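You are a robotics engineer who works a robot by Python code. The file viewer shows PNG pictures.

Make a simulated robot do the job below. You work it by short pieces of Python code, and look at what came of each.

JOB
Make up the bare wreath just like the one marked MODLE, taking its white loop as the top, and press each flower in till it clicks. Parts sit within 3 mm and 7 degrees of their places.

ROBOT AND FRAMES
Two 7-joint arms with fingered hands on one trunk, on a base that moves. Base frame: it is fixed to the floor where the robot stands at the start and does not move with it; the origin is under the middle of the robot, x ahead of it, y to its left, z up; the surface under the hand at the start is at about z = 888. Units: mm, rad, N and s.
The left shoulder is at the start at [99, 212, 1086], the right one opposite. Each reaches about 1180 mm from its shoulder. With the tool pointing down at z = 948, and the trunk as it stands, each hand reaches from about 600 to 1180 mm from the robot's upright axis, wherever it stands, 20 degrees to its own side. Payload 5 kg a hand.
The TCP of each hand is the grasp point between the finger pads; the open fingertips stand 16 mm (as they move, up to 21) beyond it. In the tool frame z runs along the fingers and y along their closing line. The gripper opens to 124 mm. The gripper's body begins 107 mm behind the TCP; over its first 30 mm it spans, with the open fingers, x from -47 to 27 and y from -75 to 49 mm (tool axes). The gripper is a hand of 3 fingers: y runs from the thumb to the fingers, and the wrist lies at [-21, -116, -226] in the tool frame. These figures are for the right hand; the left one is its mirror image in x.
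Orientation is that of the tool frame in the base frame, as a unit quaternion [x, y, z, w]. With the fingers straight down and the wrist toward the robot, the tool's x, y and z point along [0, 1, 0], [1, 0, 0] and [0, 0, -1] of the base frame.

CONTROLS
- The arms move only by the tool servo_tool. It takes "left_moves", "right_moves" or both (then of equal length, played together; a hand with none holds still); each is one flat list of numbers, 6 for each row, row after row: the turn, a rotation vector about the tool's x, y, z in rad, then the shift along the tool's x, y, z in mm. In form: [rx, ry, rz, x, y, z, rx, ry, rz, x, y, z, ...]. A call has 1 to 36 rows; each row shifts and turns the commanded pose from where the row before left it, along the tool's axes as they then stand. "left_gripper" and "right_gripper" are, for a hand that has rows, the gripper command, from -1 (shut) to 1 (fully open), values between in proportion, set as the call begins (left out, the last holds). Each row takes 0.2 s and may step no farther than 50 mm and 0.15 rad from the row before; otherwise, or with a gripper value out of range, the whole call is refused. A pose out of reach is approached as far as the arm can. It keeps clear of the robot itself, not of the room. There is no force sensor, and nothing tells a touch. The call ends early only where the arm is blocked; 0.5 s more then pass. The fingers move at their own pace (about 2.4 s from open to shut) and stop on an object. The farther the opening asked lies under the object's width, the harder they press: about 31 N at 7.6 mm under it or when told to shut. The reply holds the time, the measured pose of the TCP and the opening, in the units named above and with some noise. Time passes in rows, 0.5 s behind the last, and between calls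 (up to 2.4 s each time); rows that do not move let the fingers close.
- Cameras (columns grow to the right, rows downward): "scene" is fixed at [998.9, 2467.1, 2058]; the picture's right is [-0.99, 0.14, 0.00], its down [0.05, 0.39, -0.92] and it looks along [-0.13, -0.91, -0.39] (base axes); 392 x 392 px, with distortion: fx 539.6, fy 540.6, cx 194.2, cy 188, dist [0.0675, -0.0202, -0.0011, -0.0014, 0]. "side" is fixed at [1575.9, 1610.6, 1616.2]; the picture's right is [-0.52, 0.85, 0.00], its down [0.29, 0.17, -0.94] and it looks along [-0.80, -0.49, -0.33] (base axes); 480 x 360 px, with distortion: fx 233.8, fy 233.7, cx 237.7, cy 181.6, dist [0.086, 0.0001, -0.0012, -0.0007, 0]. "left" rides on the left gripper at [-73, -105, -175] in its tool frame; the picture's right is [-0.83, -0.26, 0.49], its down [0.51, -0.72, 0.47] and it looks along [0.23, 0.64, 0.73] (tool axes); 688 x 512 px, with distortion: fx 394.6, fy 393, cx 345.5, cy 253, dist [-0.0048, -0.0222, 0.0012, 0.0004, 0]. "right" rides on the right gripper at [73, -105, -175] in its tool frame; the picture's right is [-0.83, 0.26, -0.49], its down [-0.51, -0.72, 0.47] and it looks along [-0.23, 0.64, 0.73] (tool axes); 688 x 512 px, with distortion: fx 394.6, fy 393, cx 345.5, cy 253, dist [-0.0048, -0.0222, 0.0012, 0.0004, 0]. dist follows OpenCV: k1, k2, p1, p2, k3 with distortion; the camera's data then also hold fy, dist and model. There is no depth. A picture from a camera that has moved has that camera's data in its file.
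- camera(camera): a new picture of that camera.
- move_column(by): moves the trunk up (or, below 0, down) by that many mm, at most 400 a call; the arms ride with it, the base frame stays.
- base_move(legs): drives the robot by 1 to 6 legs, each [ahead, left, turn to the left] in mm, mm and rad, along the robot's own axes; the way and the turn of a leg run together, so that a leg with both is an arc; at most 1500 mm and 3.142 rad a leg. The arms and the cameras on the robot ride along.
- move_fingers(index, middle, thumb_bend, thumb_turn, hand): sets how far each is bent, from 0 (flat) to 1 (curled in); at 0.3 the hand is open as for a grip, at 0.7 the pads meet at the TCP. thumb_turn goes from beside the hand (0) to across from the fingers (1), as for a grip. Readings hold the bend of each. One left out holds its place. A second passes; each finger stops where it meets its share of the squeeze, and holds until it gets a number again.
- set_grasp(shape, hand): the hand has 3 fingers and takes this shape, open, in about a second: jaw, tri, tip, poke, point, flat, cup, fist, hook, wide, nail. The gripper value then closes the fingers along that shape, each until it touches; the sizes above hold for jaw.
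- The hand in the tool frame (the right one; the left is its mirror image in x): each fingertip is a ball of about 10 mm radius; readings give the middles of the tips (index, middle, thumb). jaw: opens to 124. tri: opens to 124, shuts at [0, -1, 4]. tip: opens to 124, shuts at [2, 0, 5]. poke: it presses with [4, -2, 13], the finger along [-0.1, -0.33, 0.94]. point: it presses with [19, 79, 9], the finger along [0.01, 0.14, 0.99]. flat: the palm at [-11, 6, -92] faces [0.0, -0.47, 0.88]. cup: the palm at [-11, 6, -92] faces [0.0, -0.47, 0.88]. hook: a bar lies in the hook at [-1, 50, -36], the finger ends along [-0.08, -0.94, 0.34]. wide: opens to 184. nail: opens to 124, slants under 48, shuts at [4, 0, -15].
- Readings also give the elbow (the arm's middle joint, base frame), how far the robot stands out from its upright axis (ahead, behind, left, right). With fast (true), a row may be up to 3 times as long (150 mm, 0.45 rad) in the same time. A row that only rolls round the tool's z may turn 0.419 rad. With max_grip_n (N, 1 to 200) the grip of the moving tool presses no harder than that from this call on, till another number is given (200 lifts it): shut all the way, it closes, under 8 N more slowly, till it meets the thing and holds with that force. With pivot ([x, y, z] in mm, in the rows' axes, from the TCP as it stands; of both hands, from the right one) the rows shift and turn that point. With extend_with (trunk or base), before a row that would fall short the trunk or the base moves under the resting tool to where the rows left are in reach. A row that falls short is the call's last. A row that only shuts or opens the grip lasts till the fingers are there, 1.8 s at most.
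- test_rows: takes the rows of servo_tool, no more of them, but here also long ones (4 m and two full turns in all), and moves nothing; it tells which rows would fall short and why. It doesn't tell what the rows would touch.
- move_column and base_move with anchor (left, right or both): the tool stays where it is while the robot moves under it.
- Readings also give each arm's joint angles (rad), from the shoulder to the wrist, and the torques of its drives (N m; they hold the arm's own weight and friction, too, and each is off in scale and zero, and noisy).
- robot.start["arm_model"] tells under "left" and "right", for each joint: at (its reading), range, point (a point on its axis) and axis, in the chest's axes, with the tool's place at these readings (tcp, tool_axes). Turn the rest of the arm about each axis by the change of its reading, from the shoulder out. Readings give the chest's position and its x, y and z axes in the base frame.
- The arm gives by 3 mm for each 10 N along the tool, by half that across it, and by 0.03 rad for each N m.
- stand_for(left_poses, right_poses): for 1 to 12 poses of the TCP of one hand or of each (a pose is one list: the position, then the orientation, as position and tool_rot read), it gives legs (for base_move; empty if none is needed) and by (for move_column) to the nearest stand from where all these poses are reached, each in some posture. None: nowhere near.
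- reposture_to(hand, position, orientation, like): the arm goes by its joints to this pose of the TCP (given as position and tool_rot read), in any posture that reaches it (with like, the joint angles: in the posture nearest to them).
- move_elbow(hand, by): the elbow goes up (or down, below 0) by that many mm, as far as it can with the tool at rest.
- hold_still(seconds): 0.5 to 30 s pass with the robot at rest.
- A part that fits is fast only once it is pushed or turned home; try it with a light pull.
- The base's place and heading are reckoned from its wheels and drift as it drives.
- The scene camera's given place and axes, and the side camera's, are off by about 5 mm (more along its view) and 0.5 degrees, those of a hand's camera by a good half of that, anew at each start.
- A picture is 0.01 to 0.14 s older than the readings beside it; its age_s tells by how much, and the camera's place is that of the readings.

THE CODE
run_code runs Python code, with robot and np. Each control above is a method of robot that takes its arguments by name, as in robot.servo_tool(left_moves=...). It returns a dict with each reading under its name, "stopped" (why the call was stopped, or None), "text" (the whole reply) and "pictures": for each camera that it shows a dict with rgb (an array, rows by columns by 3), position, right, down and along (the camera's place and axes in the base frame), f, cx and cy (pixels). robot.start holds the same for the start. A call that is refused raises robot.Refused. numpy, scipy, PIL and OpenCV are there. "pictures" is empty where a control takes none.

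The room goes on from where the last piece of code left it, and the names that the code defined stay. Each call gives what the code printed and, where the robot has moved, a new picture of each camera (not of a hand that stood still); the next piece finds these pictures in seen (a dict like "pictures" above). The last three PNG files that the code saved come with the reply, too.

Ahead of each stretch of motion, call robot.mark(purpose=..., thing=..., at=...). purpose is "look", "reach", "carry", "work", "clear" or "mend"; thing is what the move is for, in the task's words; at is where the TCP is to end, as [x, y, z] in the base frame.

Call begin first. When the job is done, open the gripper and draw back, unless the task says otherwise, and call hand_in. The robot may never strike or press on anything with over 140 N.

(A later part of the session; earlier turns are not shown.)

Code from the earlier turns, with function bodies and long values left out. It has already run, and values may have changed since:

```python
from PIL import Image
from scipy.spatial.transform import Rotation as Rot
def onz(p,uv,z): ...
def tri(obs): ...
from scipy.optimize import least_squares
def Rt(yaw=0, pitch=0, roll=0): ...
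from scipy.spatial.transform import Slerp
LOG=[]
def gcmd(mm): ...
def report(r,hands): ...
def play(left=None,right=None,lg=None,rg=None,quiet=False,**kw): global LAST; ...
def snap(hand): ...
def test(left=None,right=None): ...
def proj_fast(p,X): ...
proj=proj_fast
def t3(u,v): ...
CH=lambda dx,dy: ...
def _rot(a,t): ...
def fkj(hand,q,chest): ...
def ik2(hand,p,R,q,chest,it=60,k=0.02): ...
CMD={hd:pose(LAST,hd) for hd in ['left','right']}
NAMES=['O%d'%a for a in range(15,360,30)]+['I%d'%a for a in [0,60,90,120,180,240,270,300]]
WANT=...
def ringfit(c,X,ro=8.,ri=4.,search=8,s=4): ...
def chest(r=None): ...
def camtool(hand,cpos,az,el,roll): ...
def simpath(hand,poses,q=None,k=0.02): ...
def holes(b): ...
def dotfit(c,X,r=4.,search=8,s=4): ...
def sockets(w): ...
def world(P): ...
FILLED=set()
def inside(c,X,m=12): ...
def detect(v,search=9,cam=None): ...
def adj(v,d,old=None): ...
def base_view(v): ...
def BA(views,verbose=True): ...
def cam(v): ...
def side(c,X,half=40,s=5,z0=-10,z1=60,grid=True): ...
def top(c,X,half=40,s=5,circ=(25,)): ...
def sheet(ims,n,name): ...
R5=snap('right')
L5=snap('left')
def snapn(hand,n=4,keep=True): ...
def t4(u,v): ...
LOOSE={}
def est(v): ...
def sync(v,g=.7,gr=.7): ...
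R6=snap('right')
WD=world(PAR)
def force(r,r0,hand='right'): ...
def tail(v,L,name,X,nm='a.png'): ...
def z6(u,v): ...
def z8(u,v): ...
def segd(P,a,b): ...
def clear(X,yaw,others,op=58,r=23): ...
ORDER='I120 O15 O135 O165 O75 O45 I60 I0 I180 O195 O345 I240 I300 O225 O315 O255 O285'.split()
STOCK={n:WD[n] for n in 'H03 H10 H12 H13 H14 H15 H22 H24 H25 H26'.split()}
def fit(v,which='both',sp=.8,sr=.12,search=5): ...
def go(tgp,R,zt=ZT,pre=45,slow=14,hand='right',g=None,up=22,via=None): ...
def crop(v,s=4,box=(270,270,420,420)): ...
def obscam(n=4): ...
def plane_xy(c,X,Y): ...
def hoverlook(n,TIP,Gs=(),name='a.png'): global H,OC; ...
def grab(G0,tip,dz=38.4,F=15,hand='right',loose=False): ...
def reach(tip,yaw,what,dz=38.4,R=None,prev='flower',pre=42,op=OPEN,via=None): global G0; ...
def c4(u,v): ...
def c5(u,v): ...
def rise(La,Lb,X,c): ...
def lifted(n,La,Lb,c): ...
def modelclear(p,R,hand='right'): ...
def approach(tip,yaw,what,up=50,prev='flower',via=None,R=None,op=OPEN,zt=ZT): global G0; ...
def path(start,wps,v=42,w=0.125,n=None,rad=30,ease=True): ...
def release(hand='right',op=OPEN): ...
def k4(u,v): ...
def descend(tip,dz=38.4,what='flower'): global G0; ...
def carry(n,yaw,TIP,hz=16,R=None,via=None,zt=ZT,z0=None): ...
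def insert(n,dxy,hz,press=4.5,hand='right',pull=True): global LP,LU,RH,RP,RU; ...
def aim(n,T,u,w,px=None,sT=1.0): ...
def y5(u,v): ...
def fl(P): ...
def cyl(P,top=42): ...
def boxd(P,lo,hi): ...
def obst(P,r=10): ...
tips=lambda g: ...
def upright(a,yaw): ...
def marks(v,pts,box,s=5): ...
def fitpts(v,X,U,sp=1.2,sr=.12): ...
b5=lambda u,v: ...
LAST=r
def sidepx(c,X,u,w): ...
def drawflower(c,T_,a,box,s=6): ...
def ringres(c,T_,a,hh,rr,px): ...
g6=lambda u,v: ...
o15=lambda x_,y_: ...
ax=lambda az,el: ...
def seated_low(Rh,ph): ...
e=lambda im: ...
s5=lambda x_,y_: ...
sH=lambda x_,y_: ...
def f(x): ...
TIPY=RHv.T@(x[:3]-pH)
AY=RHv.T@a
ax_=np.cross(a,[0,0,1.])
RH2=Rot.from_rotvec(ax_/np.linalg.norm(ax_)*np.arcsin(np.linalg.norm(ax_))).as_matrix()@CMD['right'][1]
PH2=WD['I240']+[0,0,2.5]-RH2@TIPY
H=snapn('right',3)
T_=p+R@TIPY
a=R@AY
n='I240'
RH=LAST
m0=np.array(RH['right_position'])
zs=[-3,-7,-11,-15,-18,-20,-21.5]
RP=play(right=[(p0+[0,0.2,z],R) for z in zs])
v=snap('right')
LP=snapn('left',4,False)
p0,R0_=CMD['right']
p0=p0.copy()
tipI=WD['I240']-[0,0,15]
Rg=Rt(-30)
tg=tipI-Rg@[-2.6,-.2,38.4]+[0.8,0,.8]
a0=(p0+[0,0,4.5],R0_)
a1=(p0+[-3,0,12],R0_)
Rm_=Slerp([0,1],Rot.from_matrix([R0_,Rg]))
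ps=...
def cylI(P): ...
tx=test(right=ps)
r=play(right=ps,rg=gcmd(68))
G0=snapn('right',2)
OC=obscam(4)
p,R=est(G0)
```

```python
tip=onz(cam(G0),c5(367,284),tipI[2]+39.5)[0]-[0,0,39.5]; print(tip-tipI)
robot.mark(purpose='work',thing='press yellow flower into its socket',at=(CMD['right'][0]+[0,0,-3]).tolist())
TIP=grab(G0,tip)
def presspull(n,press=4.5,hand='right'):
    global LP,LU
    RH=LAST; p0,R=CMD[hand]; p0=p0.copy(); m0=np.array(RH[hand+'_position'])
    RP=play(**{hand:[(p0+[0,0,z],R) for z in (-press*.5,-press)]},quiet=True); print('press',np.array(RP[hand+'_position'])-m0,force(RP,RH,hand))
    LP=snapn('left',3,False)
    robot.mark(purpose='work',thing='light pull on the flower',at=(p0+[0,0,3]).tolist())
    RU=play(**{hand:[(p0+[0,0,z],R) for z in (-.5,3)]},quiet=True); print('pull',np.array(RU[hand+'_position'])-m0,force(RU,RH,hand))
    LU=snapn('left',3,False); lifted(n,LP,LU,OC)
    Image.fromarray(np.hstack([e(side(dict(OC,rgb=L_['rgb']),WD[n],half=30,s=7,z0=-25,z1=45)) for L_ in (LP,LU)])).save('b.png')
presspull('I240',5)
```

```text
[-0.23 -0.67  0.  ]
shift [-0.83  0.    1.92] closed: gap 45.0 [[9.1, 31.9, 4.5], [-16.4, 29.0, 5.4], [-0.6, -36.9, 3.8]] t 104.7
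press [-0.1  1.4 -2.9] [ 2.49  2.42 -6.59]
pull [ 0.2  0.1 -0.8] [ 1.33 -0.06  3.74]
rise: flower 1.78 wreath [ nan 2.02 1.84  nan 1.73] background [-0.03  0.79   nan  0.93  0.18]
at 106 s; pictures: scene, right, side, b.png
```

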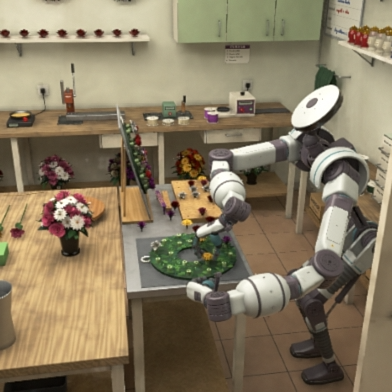

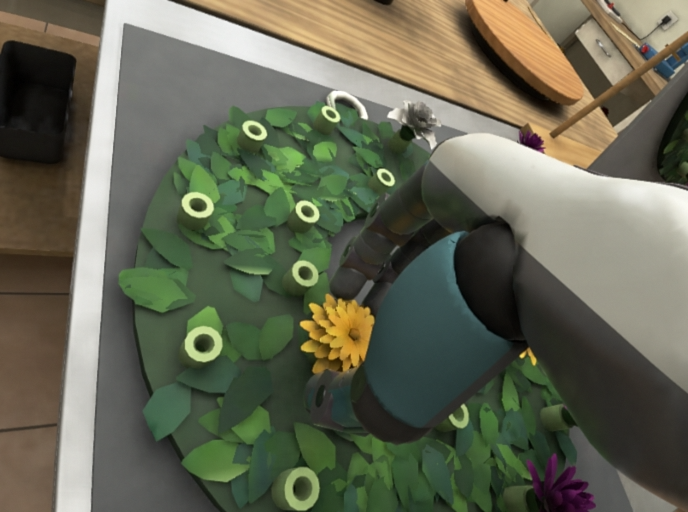

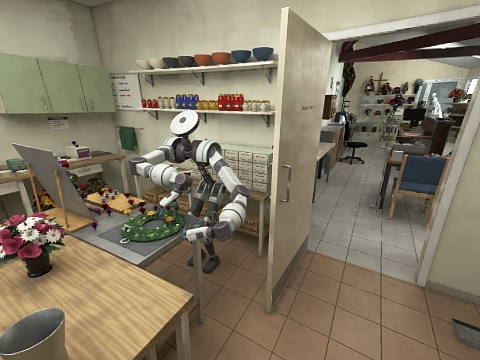

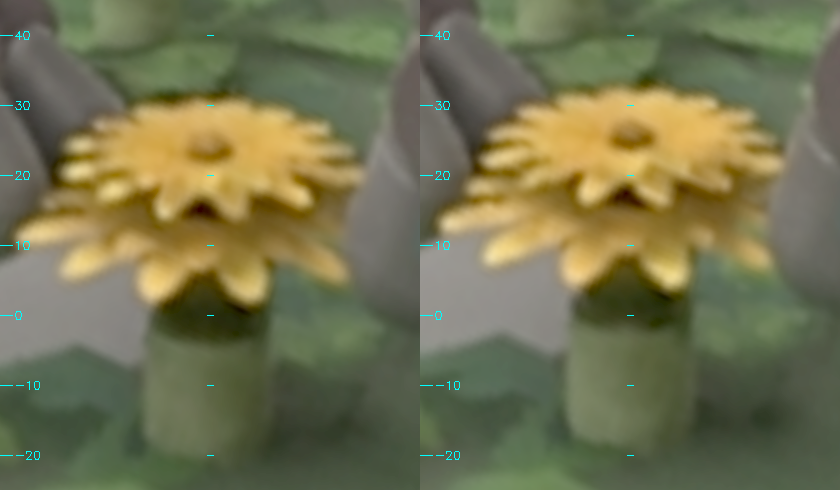

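```python
FILLED.add('I240'); enh=e
def knob(v,X,rad=7):
    """centre of the yellow's knob near X, by template from the top view"""
    return None
X,er=tri([(cam(R6),(166.5,157)),(cam(L5),t4(606,662))]); print('yellowT',X,er,onz(cam(R6),(174,113),899.5),onz(cam(R5),(160.5,174),899.5))
X2,er=tri([(cam(R6),(55,286)),(cam(L5),t4(731,908))]); print('redT',X2,er)
LOOSE['yellowT']=np.r_[X[:2],860]
tip=LOOSE['yellowT']
reach(tip,-15,'yellow flower standing on the table',prev='yellow flower')
Image.fromarray(marks(G0,[tip,tip+[0,0,39.5]],(280,280,400,440))).save('a.png')
```

```text
yellowT [711.02 210.13 860.1 ] [array([ 0.07, -0.08]), array([-0.01,  0.04])] [[711.66 212.35 899.5 ]] [[711.98 212.2  899.5 ]]
redT [597.38 205.66 860.1 ] [array([-1.39,  1.2 ]), array([-0.07, -0.5 ])]
right pos [712.7 215.2 897.6] err [ 0.82  2.61 -1.3 ] roterr [ 0.07 -0.09 -0.44] gap 57.1 q [2.18, 0.59, -1.81, 2.02, -2.24, 1.48, -1.35]
t 111.5 stopped None
elbow [495.3, -199.0, 1212.8] [[8.7, 37.8, 5.3], [-15.8, 39.3, 4.7], [0.7, -40.2, 3.7]]
['O45', 'O75', 'H01'] [ 1.28  0.47  0.22 -0.03 -0.08  0.01] 0.19738229921387757
tip in tool [-3.34 -0.07 37.78]
at 112 s; pictures: scene, right, side, a.png
```

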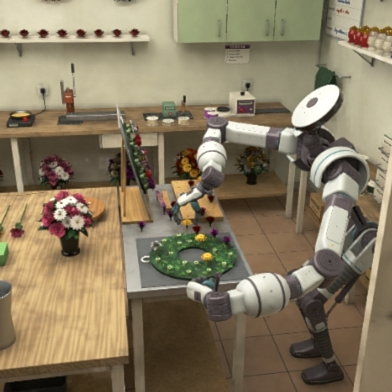

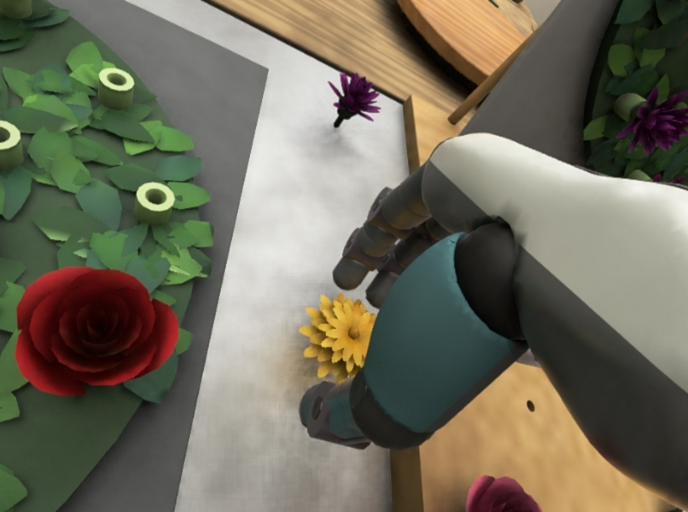

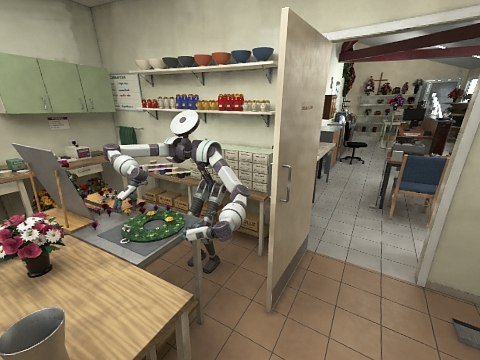

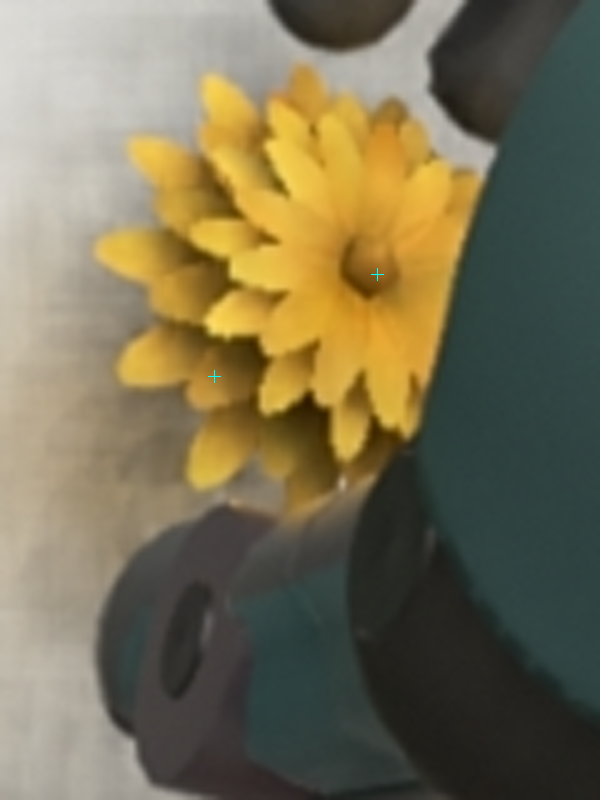

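```python
tip=onz(cam(G0),c5(370,265),860+39.0)[0]-[0,0,39.0]; print(tip)
TIP=grab(G0,tip,loose=True); G1=snap('right')
carry('O75',-35,TIP)
T=hoverlook('O75',TIP,[G1])
```

```text
[712.02 210.76 860.  ]
shift [ 0.    0.91 -0.61] closed: gap 43.6 [[8.9, 30.9, 4.9], [-16.4, 30.8, 5.4], [-0.3, -32.8, 3.4]] t 112.8
9 model clearance 119
right pos [762.8 328.2 945.5] err [-1.88  1.09 -0.6 ] roterr [0.   0.   0.13] gap 42.2 q [2.22, 0.26, -1.74, 1.68, -2.06, 1.71, -1.12]
t 115.1 stopped None
elbow [552.1, -48.4, 1234.8] [[7.6, 31.0, 5.2], [-16.4, 30.8, 5.4], [-0.3, -32.8, 3.4]]
['O45', 'I60', 'I90'] [ 1.    0.16  1.27  0.05 -0.01 -0.26] 0.0434714482276282
expected tip - socket [-0.99 -0.9  15.46]
observer 12 [ 1.5   1.09  1.39  0.09 -0.13 -0.09]
expected in side view 1.082173000959464 15.646858798546418
at 115 s; pictures: scene, right, side, a.png
```

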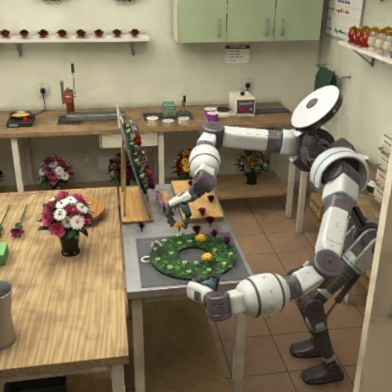

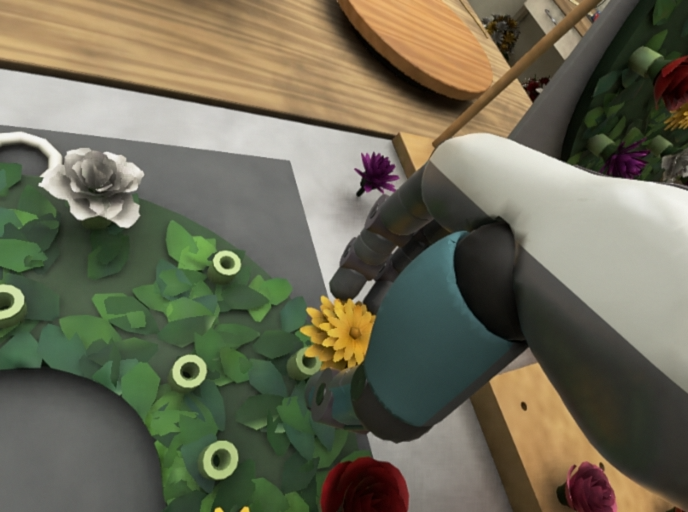

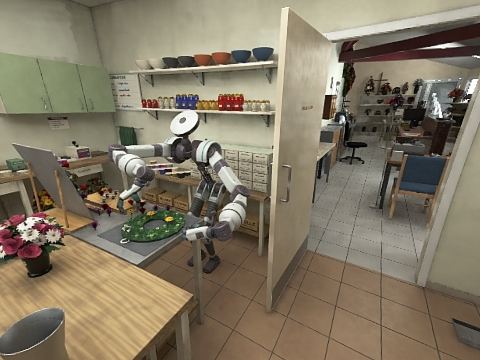

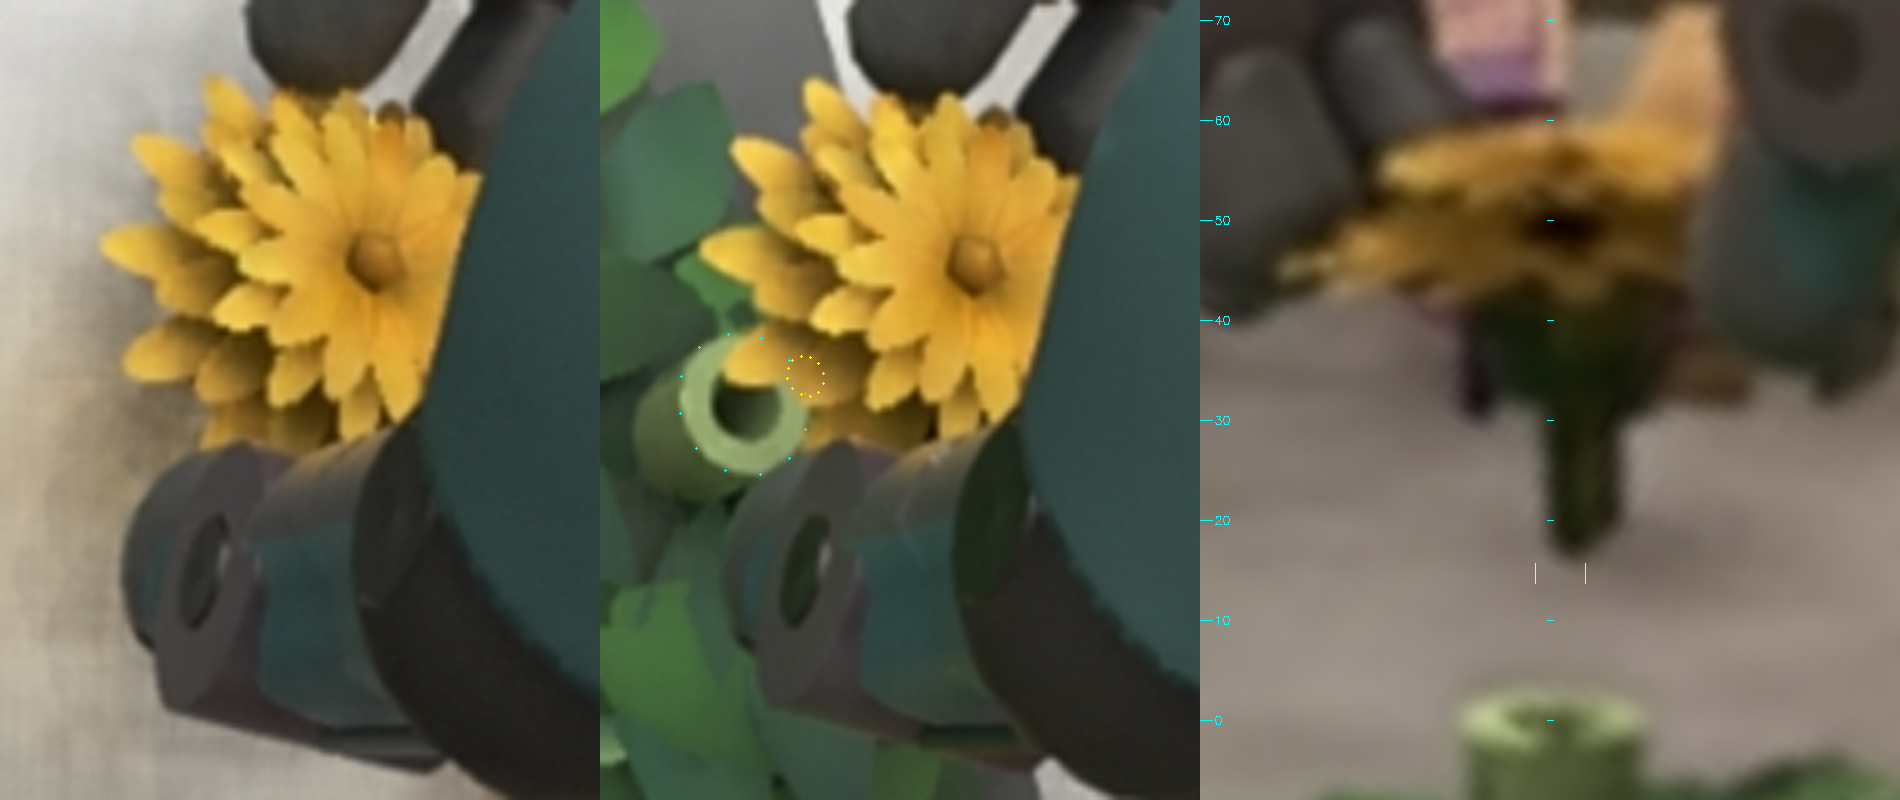

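```python
def aim(n,T,u,w,px=None,kn=None,hk=39.2,sT=1.0):
    def f(X):
        r=list((X-T)/sT)+list((plane_xy(OC,WD[n],X)-[u,w])/[.3,.45])
        if px is not None: r+=list((proj(cam(H),X)[0]-c5(*px))/.7)
        if kn is not None: r+=list((proj(cam(H),X+[0,0,hk])[0]-c5(*kn))/1.3)
        return r
    X=least_squares(f,T).x-WD[n]; print('tip - socket',X); return -X[:2],X[2]
def lifted(n,La,Lb,c):
    near=sorted([m for m in NAMES if m!=n],key=lambda m:np.linalg.norm(WD[m]-WD[n]))[:5]
    w=[rise(La,Lb,WD[m]+([0,0,20] if m in FILLED else [0,0,-3]),c) for m in near]
    f=[rise(La,Lb,WD[n]+np.array(d,float),c) for d in ([0,0,16],[0,0,26],[10,0,22],[-10,0,22])]
    so=rise(La,Lb,WD[n]+[0,0,-14],c)
    bg=[rise(La,Lb,np.array(X,float),c) for X in ([523,166,875],[866,132,868],[960,130,868],[625,132,912])]
    print('rise: flower',np.round(f,2),'socket %.2f'%so,'wreath',np.round(w,2),'background',np.round(bg,2))
    return np.nanmedian(f),np.nanmedian(w),np.nanmedian(bg)
ok=insert('O75',*aim('O75',T,1.7,16.2,kn=(375,265))); STOCK.pop('yellowT')
```

```text
tip - socket [-1.33 -1.45 15.95]
press: moved [  0.87  -0.55 -32.9 ] seat at -30.945187042163184 give 2.5 F [ 0.32  2.22 -4.09] None
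pull: rose 1.8 lag 2.2 F [2.29 3.04 2.88]
rise: flower [0.67 0.66 0.77 0.64] socket 0.73 wreath [0.7  0.7  0.79 0.62 0.67] background [0.62 0.82 1.07 0.24]
ok True
at 118 s; pictures: scene, right, side, b.png
```

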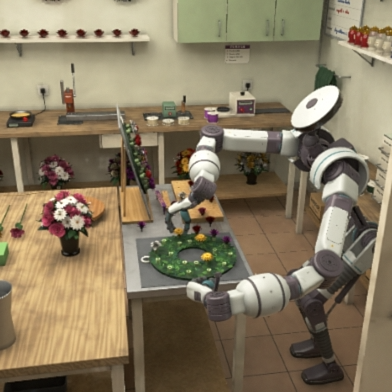

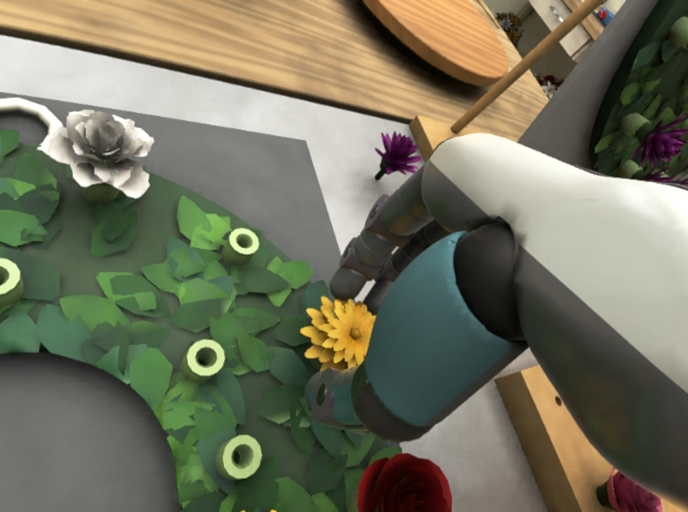

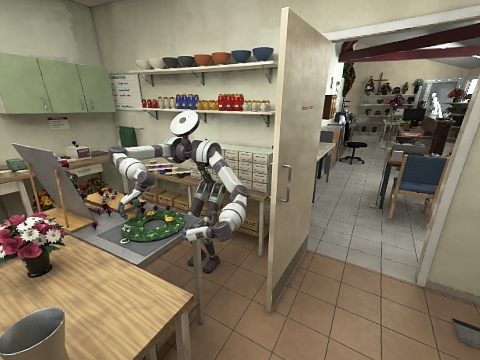

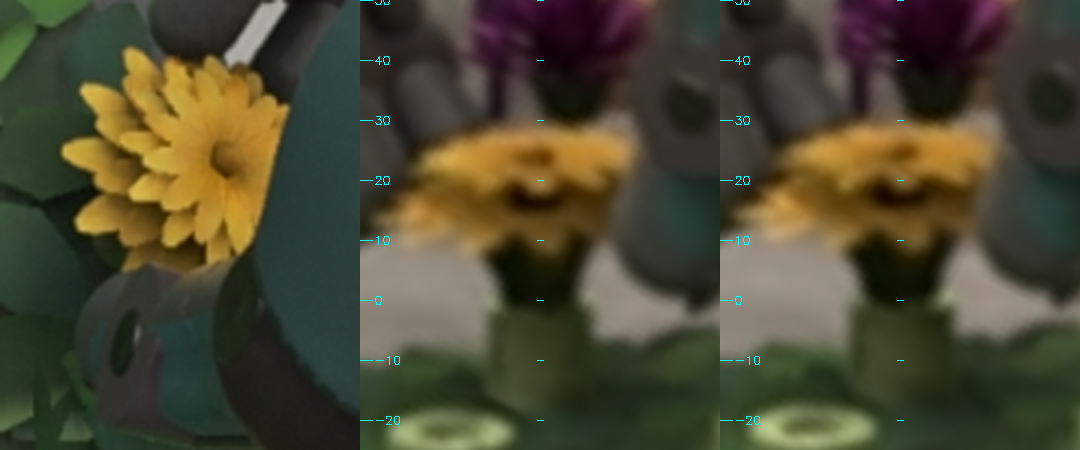

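```python
LOOSE['redT']=np.array([597.2,205.9,860.]); tip=LOOSE['redT']
reach(tip,0,'red rose standing on the table',prev='yellow flower')
OC=obscam(3)
sheet([marks(G0,[tip,tip+[0,0,46]],(280,280,400,440)),side(OC,tip,half=55,s=8,z0=-10,z1=80)],2,'a.png')
```

```text
right pos [598.3 210.2 898.7] err [ 0.9  1.7 -0.2] roterr [ 0.16 -0.16 -0.  ] gap 57.2 q [2.19, 0.7, -1.82, 2.33, -2.31, 1.45, -1.42]
t 122.6 stopped None
elbow [469.1, -249.6, 1211.4] [[9.3, 38.3, 4.9], [-16.0, 38.3, 4.9], [-0.3, -40.0, 4.0]]
['O45', 'I60', 'H20'] [-0.06  1.09  0.8  -0.08  0.11  0.06] 0.0646328314216284
tip in tool [-2.62 -0.46 38.19]
observer 12 [ 1.03  0.56  1.86 -0.01 -0.05 -0.02]
at 123 s; pictures: scene, right, side, a.png
```

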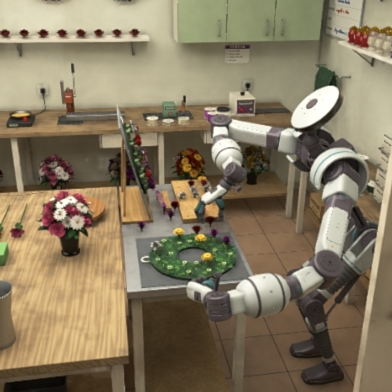

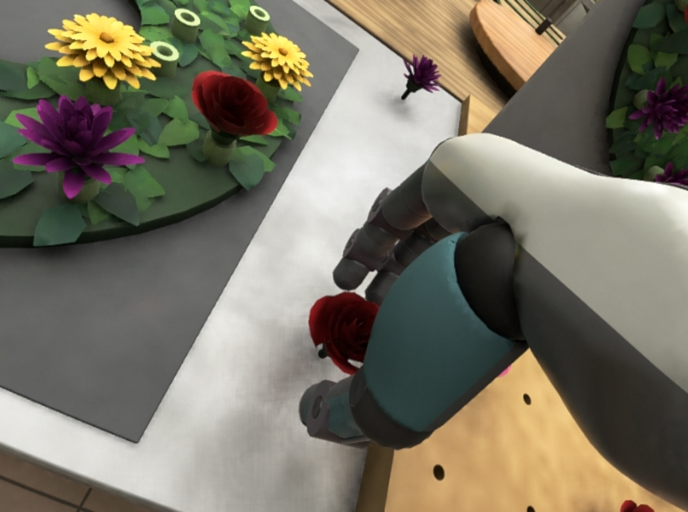

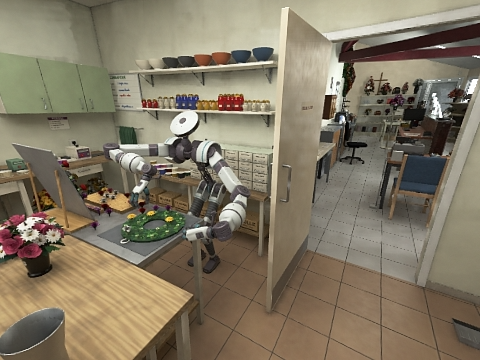

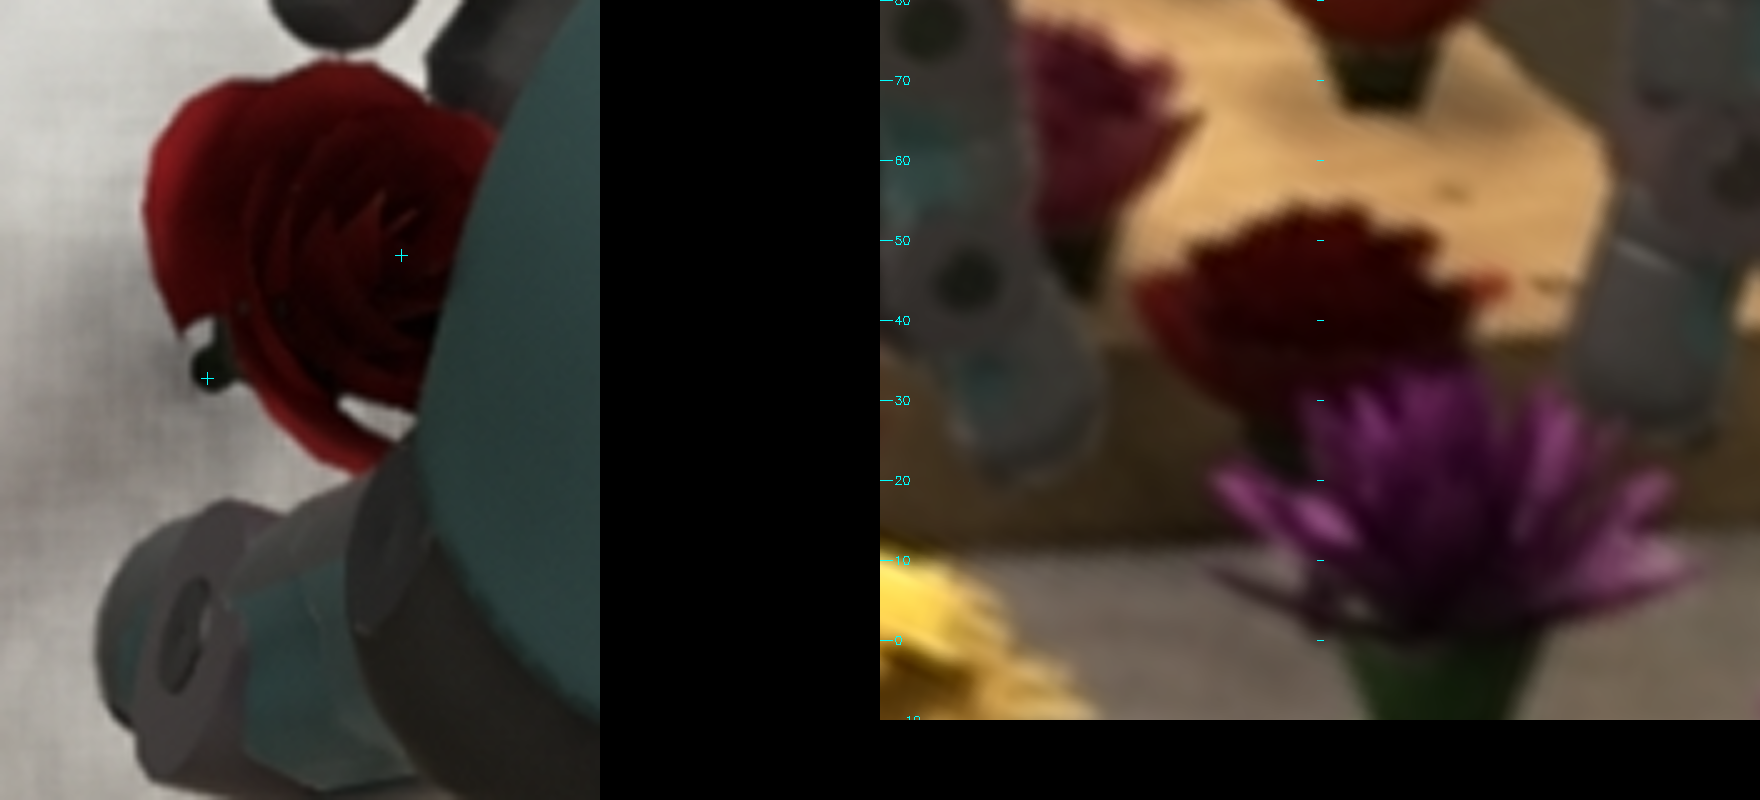

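```python
tip=onz(cam(G0),c5(212,371),860)[0]; print(tip)
TIP=grab(G0,tip,loose=True); G1=snap('right')
carry('O45',-22,TIP)
T=hoverlook('O45',TIP,[G1])
```

```text
[598.31 205.52 860.  ]
shift [-0.39  0.86  0.  ] closed: gap 41.8 [[7.5, 28.7, 4.1], [-15.8, 31.0, 4.8], [-0.6, -33.3, 3.4]] t 124.1
13 model clearance 167
right pos [834.7 372.1 946.5] err [-0.61  1.98  0.61] roterr [-0.19 -0.13 -0.02] gap 41.2 q [2.2, 0.18, -1.74, 1.47, -2.11, 1.52, -1.42]
t 127.7 stopped None
elbow [559.4, -11.8, 1227.5] [[7.5, 28.7, 4.1], [-15.8, 31.0, 4.8], [-0.6, -33.3, 3.4]]
['O45', 'O345', 'I0', 'I60'] [ 0.57  0.93 -0.35  0.03  0.02 -0.15] 0.0536191700625576
expected tip - socket [-1.99  0.77 17.37]
observer 12 [ 1.01  0.65  1.83 -0.01 -0.03 -0.01]
expected in side view 1.7446726448097893 17.06567456444293
at 128 s; pictures: scene, right, side, a.png
```

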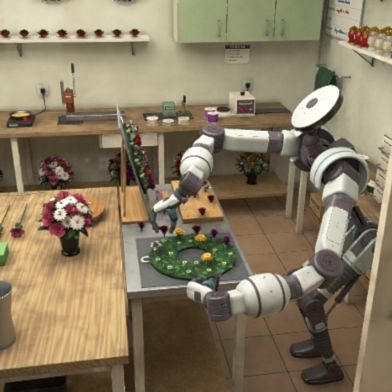

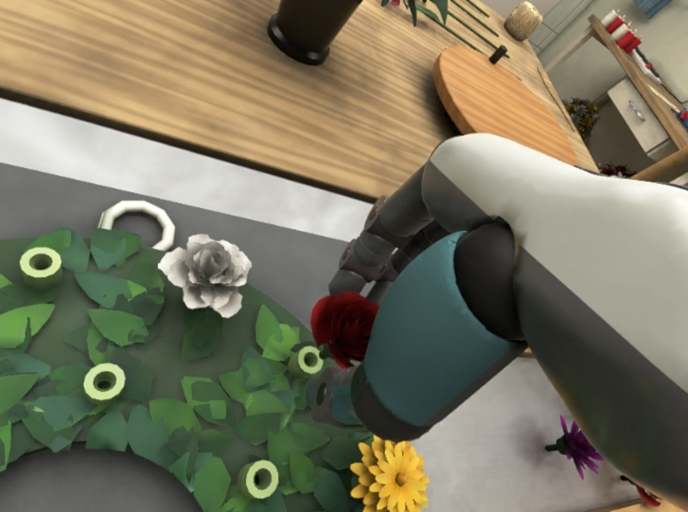

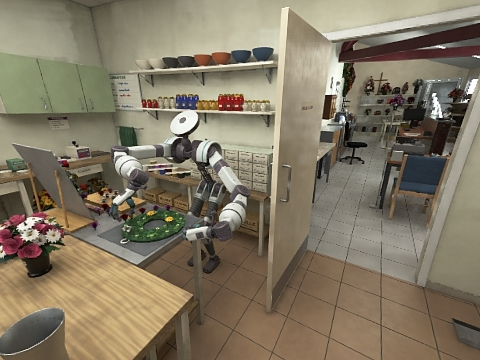

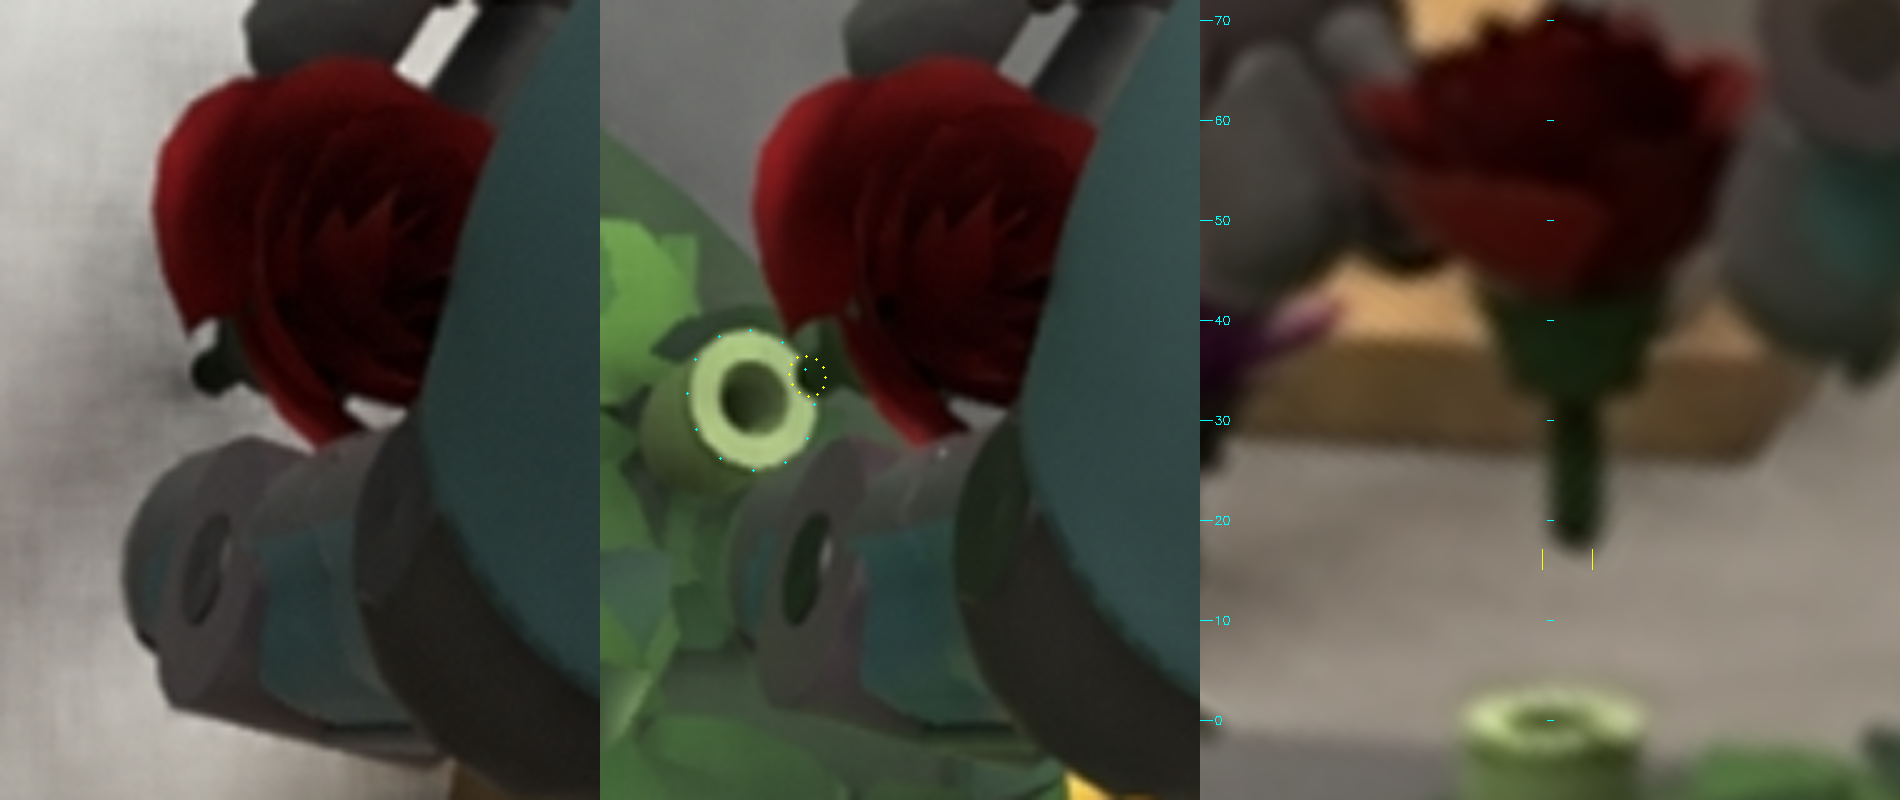

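```python
ok=insert('O45',*aim('O45',T,2.4,17.4,px=(214,373))); STOCK.pop('redT')
def table():
    yaws=list(range(-75,46,15)); print('     ',yaws); f=list(FILLED)
    for n in ORDER:
        if n not in FILLED: print(n,WANT[n],[int(clear(WD[n],y,[WD[m] for m in f],op=56)) for y in yaws]); f.append(n)
    for n in STOCK: print(n,[int(clear(STOCK[n],y,[STOCK[m] for m in STOCK if m!=n])) for y in yaws])
table()
def fromboard(hn,ypick,n,yplace,prev):
    global TIP,G1,T
    tip=WD[hn]-[0,0,15]; print('clear',clear(tip,ypick,[STOCK[m] for m in STOCK if m!=hn]),clear(WD[n],yplace,[WD[m] for m in FILLED],op=56))
    reach(tip,ypick,WANT[n]+' flower on the board',prev=prev)
    TIP=grab(G0,tip); G1=snap('right'); STOCK.pop(hn)
    assert 38<LAST['right_finger_gap']<47
    carry(n,yplace,TIP); T=hoverlook(n,TIP,[G1])
if ok: fromboard('H03',-40,'I60',33,'red rose')
```

```text
tip - socket [-2.21  0.08 17.69]
press: moved [ -0.41  -0.52 -37.7 ] seat at -32.686944916177254 give -0.5 F [ 3.7  -0.64 -1.35] None
ok False
      [-75, -60, -45, -30, -15, 0, 15, 30, 45]
O45 red [22, 35, 45, 40, 28, 15, 5, 0, 2]
I60 white [-8, -2, -6, -7, -7, -7, 0, 12, 15]
I0 red [4, -4, -8, -5, -8, -2, 7, 18, 16]
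I180 white [14, 16, 13, 16, 23, 11, 0, -9, -9]
O195 purple [1, -4, -8, -5, -8, -2, 7, 18, 28]
O345 white [1, 4, 12, 24, 24, 11, 0, -9, -9]
I300 white [14, 16, 13, 16, 16, 12, 14, 21, 32]
O225 purple [12, 0, -6, -7, -7, -7, 0, 12, 5]
O315 red [2, 4, 1, 4, 12, 3, -6, -10, -4]
O255 red [-8, -2, 7, 18, 28, 15, 5, 0, 2]
O285 yellow [-7, -7, 0, 4, 1, 0, 2, 10, 22]
H03 [32, 29, 18, 5, -6, -13, -10, 0, 11]
H10 [80, 88, 79, 74, 73, 73, 72, 77, 77]
H13 [-12, -8, 2, -4, -11, -8, -12, -8, 2]
H14 [-12, -8, 2, 5, -6, -13, -10, 0, 6]
H15 [-10, 0, 12, 5, -6, -13, -10, 0, 6]
H22 [21, 17, 19, 16, 19, 27, 38, 49, 59]
H24 [-12, -8, 2, -4, -11, -8, -12, -8, 2]
H25 [-12, -8, 2, -4, -11, -8, -12, -8, 2]
H26 [-10, 0, 12, 24, 34, 30, 21, 17, 6]
purpleA [99, 99, 99, 99, 99, 99, 97, 93, 93]
purpleB [34, 42, 53, 64, 71, 70, 65, 53, 41]
redT2 [23, 34, 45, 55, 59, 48, 35, 23, 13]
at 130 s; pictures: scene, right, side, b.png
```

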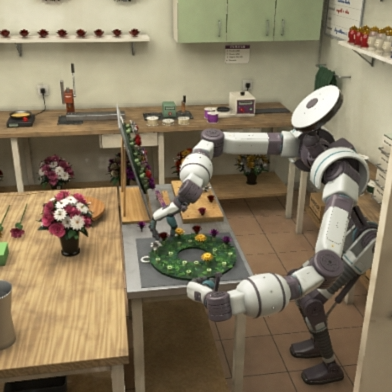

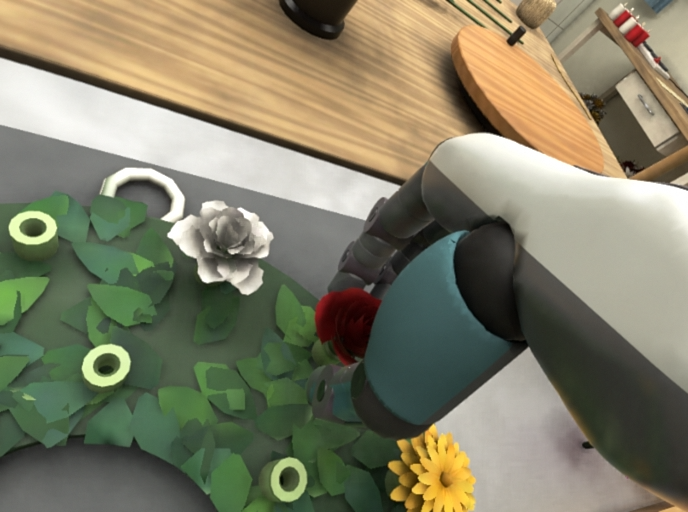

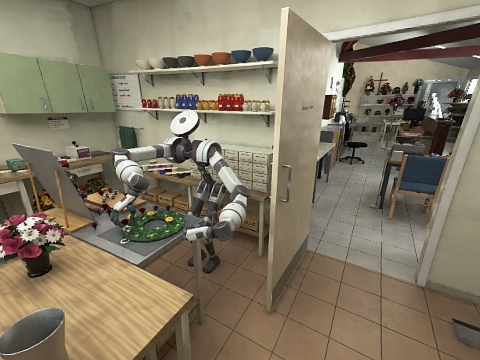

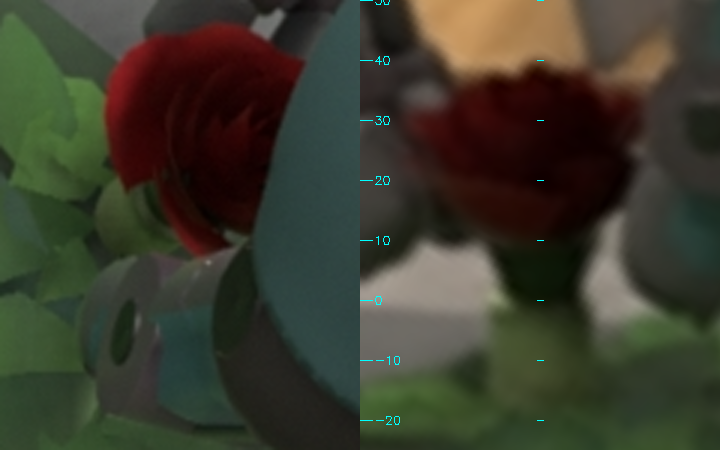

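```python
for r in LOG[-4:]: print(r['time_s'],r['right_position'],r['right_finger_gap'],r['right_fingertips'],r['right_bend'],r['right_joint torques'])
L=snapn('left',6,False); v=snapn('right',2)
sheet([enh(crop(H,5,(280,270,400,430))),enh(crop(v,5,(280,270,400,430))),enh(side(dict(OC,rgb=L['rgb']),WD['O45'],half=50,s=9,z0=-25,z1=60))],3,'a.png')
```

```text
122.6 [598.3, 210.2, 898.7] 57.2 [[9.3, 38.3, 4.9], [-16.0, 38.3, 4.9], [-0.3, -40.0, 4.0]] [0.51, 0.51, 0.51, 1.0] [29.41, 1.87, 11.45, 1.14, -0.73, -0.19, 0.42]
124.1 [599.2, 209.7, 899.3] 41.8 [[7.5, 28.7, 4.1], [-15.8, 31.0, 4.8], [-0.6, -33.3, 3.4]] [0.58, 0.57, 0.57, 1.0] [30.17, 0.99, 12.0, 0.71, -0.59, -0.21, 0.27]
127.7 [834.7, 372.1, 946.5] 41.2 [[7.5, 28.7, 4.1], [-15.8, 31.0, 4.8], [-0.6, -33.3, 3.4]] [0.58, 0.57, 0.57, 1.0] [42.7, 3.69, 13.23, -0.74, -0.77, -0.38, 0.35]
129.7 [836.5, 371.5, 908.8] 39.0 [[7.6, 26.1, 4.5], [-16.1, 26.6, 4.1], [-0.5, -30.9, 3.7]] [0.6, 0.59, 0.56, 1.0] [42.55, 5.12, 12.81, -2.92, -1.19, 0.24, 0.29]
at 130 s; pictures: none, as the robot has not moved
```

View /workdir/runs/start0/a.png

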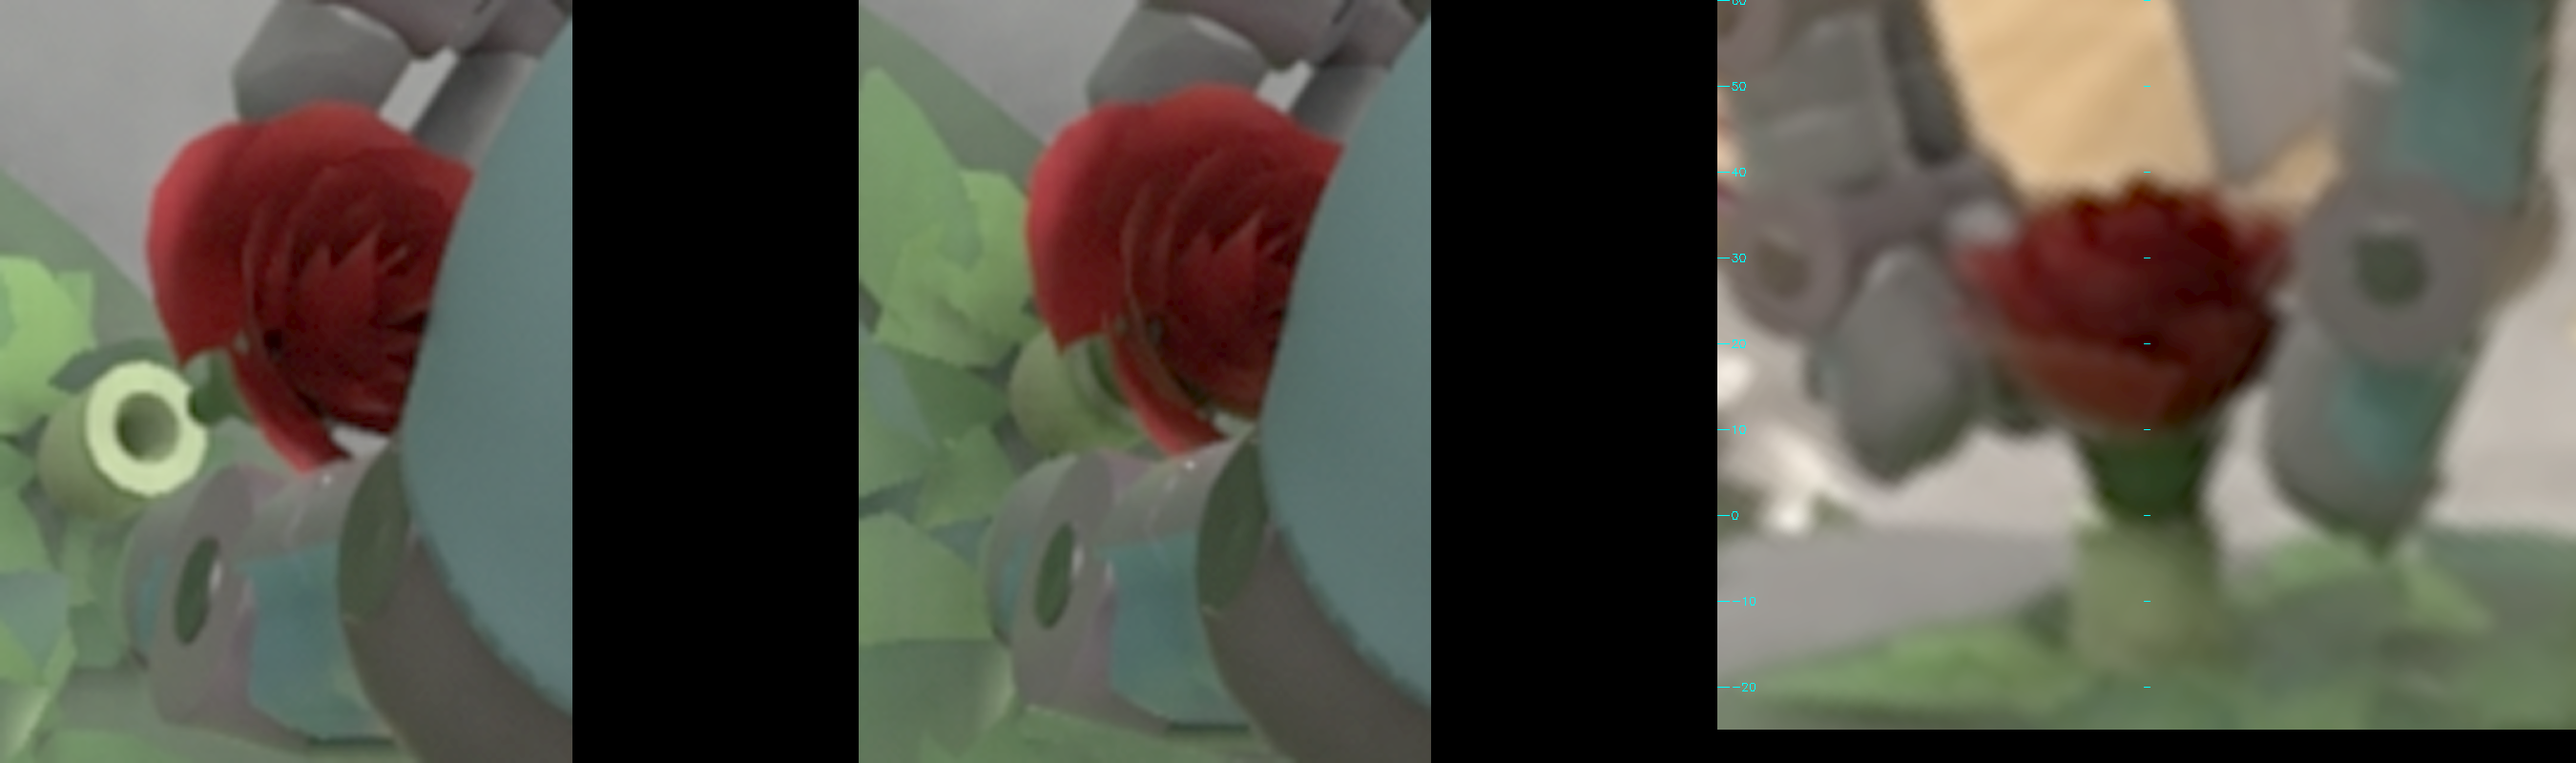

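```python
def pull(n,up,hand='right'):
    global LU
    RH=LAST; p0,R=CMD[hand]; p0=p0.copy(); m0=np.array(RH[hand+'_position']); LP=snapn('left',3,False)
    robot.mark(purpose='work',thing='light pull on the flower',at=(p0+[0,0,up]).tolist())
    RU=play(**{hand:[(p0+[0,0,z],R) for z in (up*.55,up)]},quiet=True); print('pull',np.array(RU[hand+'_position'])-m0,force(RU,RH,hand),RU[hand+'_fingertips'])
    LU=snapn('left',3,False); o=lifted(n,LP,LU,OC)
    Image.fromarray(np.hstack([enh(side(dict(OC,rgb=L_['rgb']),WD[n],half=30,s=7,z0=-25,z1=45)) for L_ in (LP,LU)])).save('b.png'); return o
pull('O45',4.5)
```

```text
pull [0.8 0.3 3.6] [-0.88 -0.26  4.03] [[8.9, 26.6, 3.5], [-15.1, 26.2, 3.9], [-0.4, -30.7, 3.1]]
rise: flower [2.03  nan  nan 2.37] socket nan wreath [ nan 2.34 1.8   nan 1.95] background [-0.12   nan  0.26 -0.05]
at 131 s; pictures: scene, side, b.png
```

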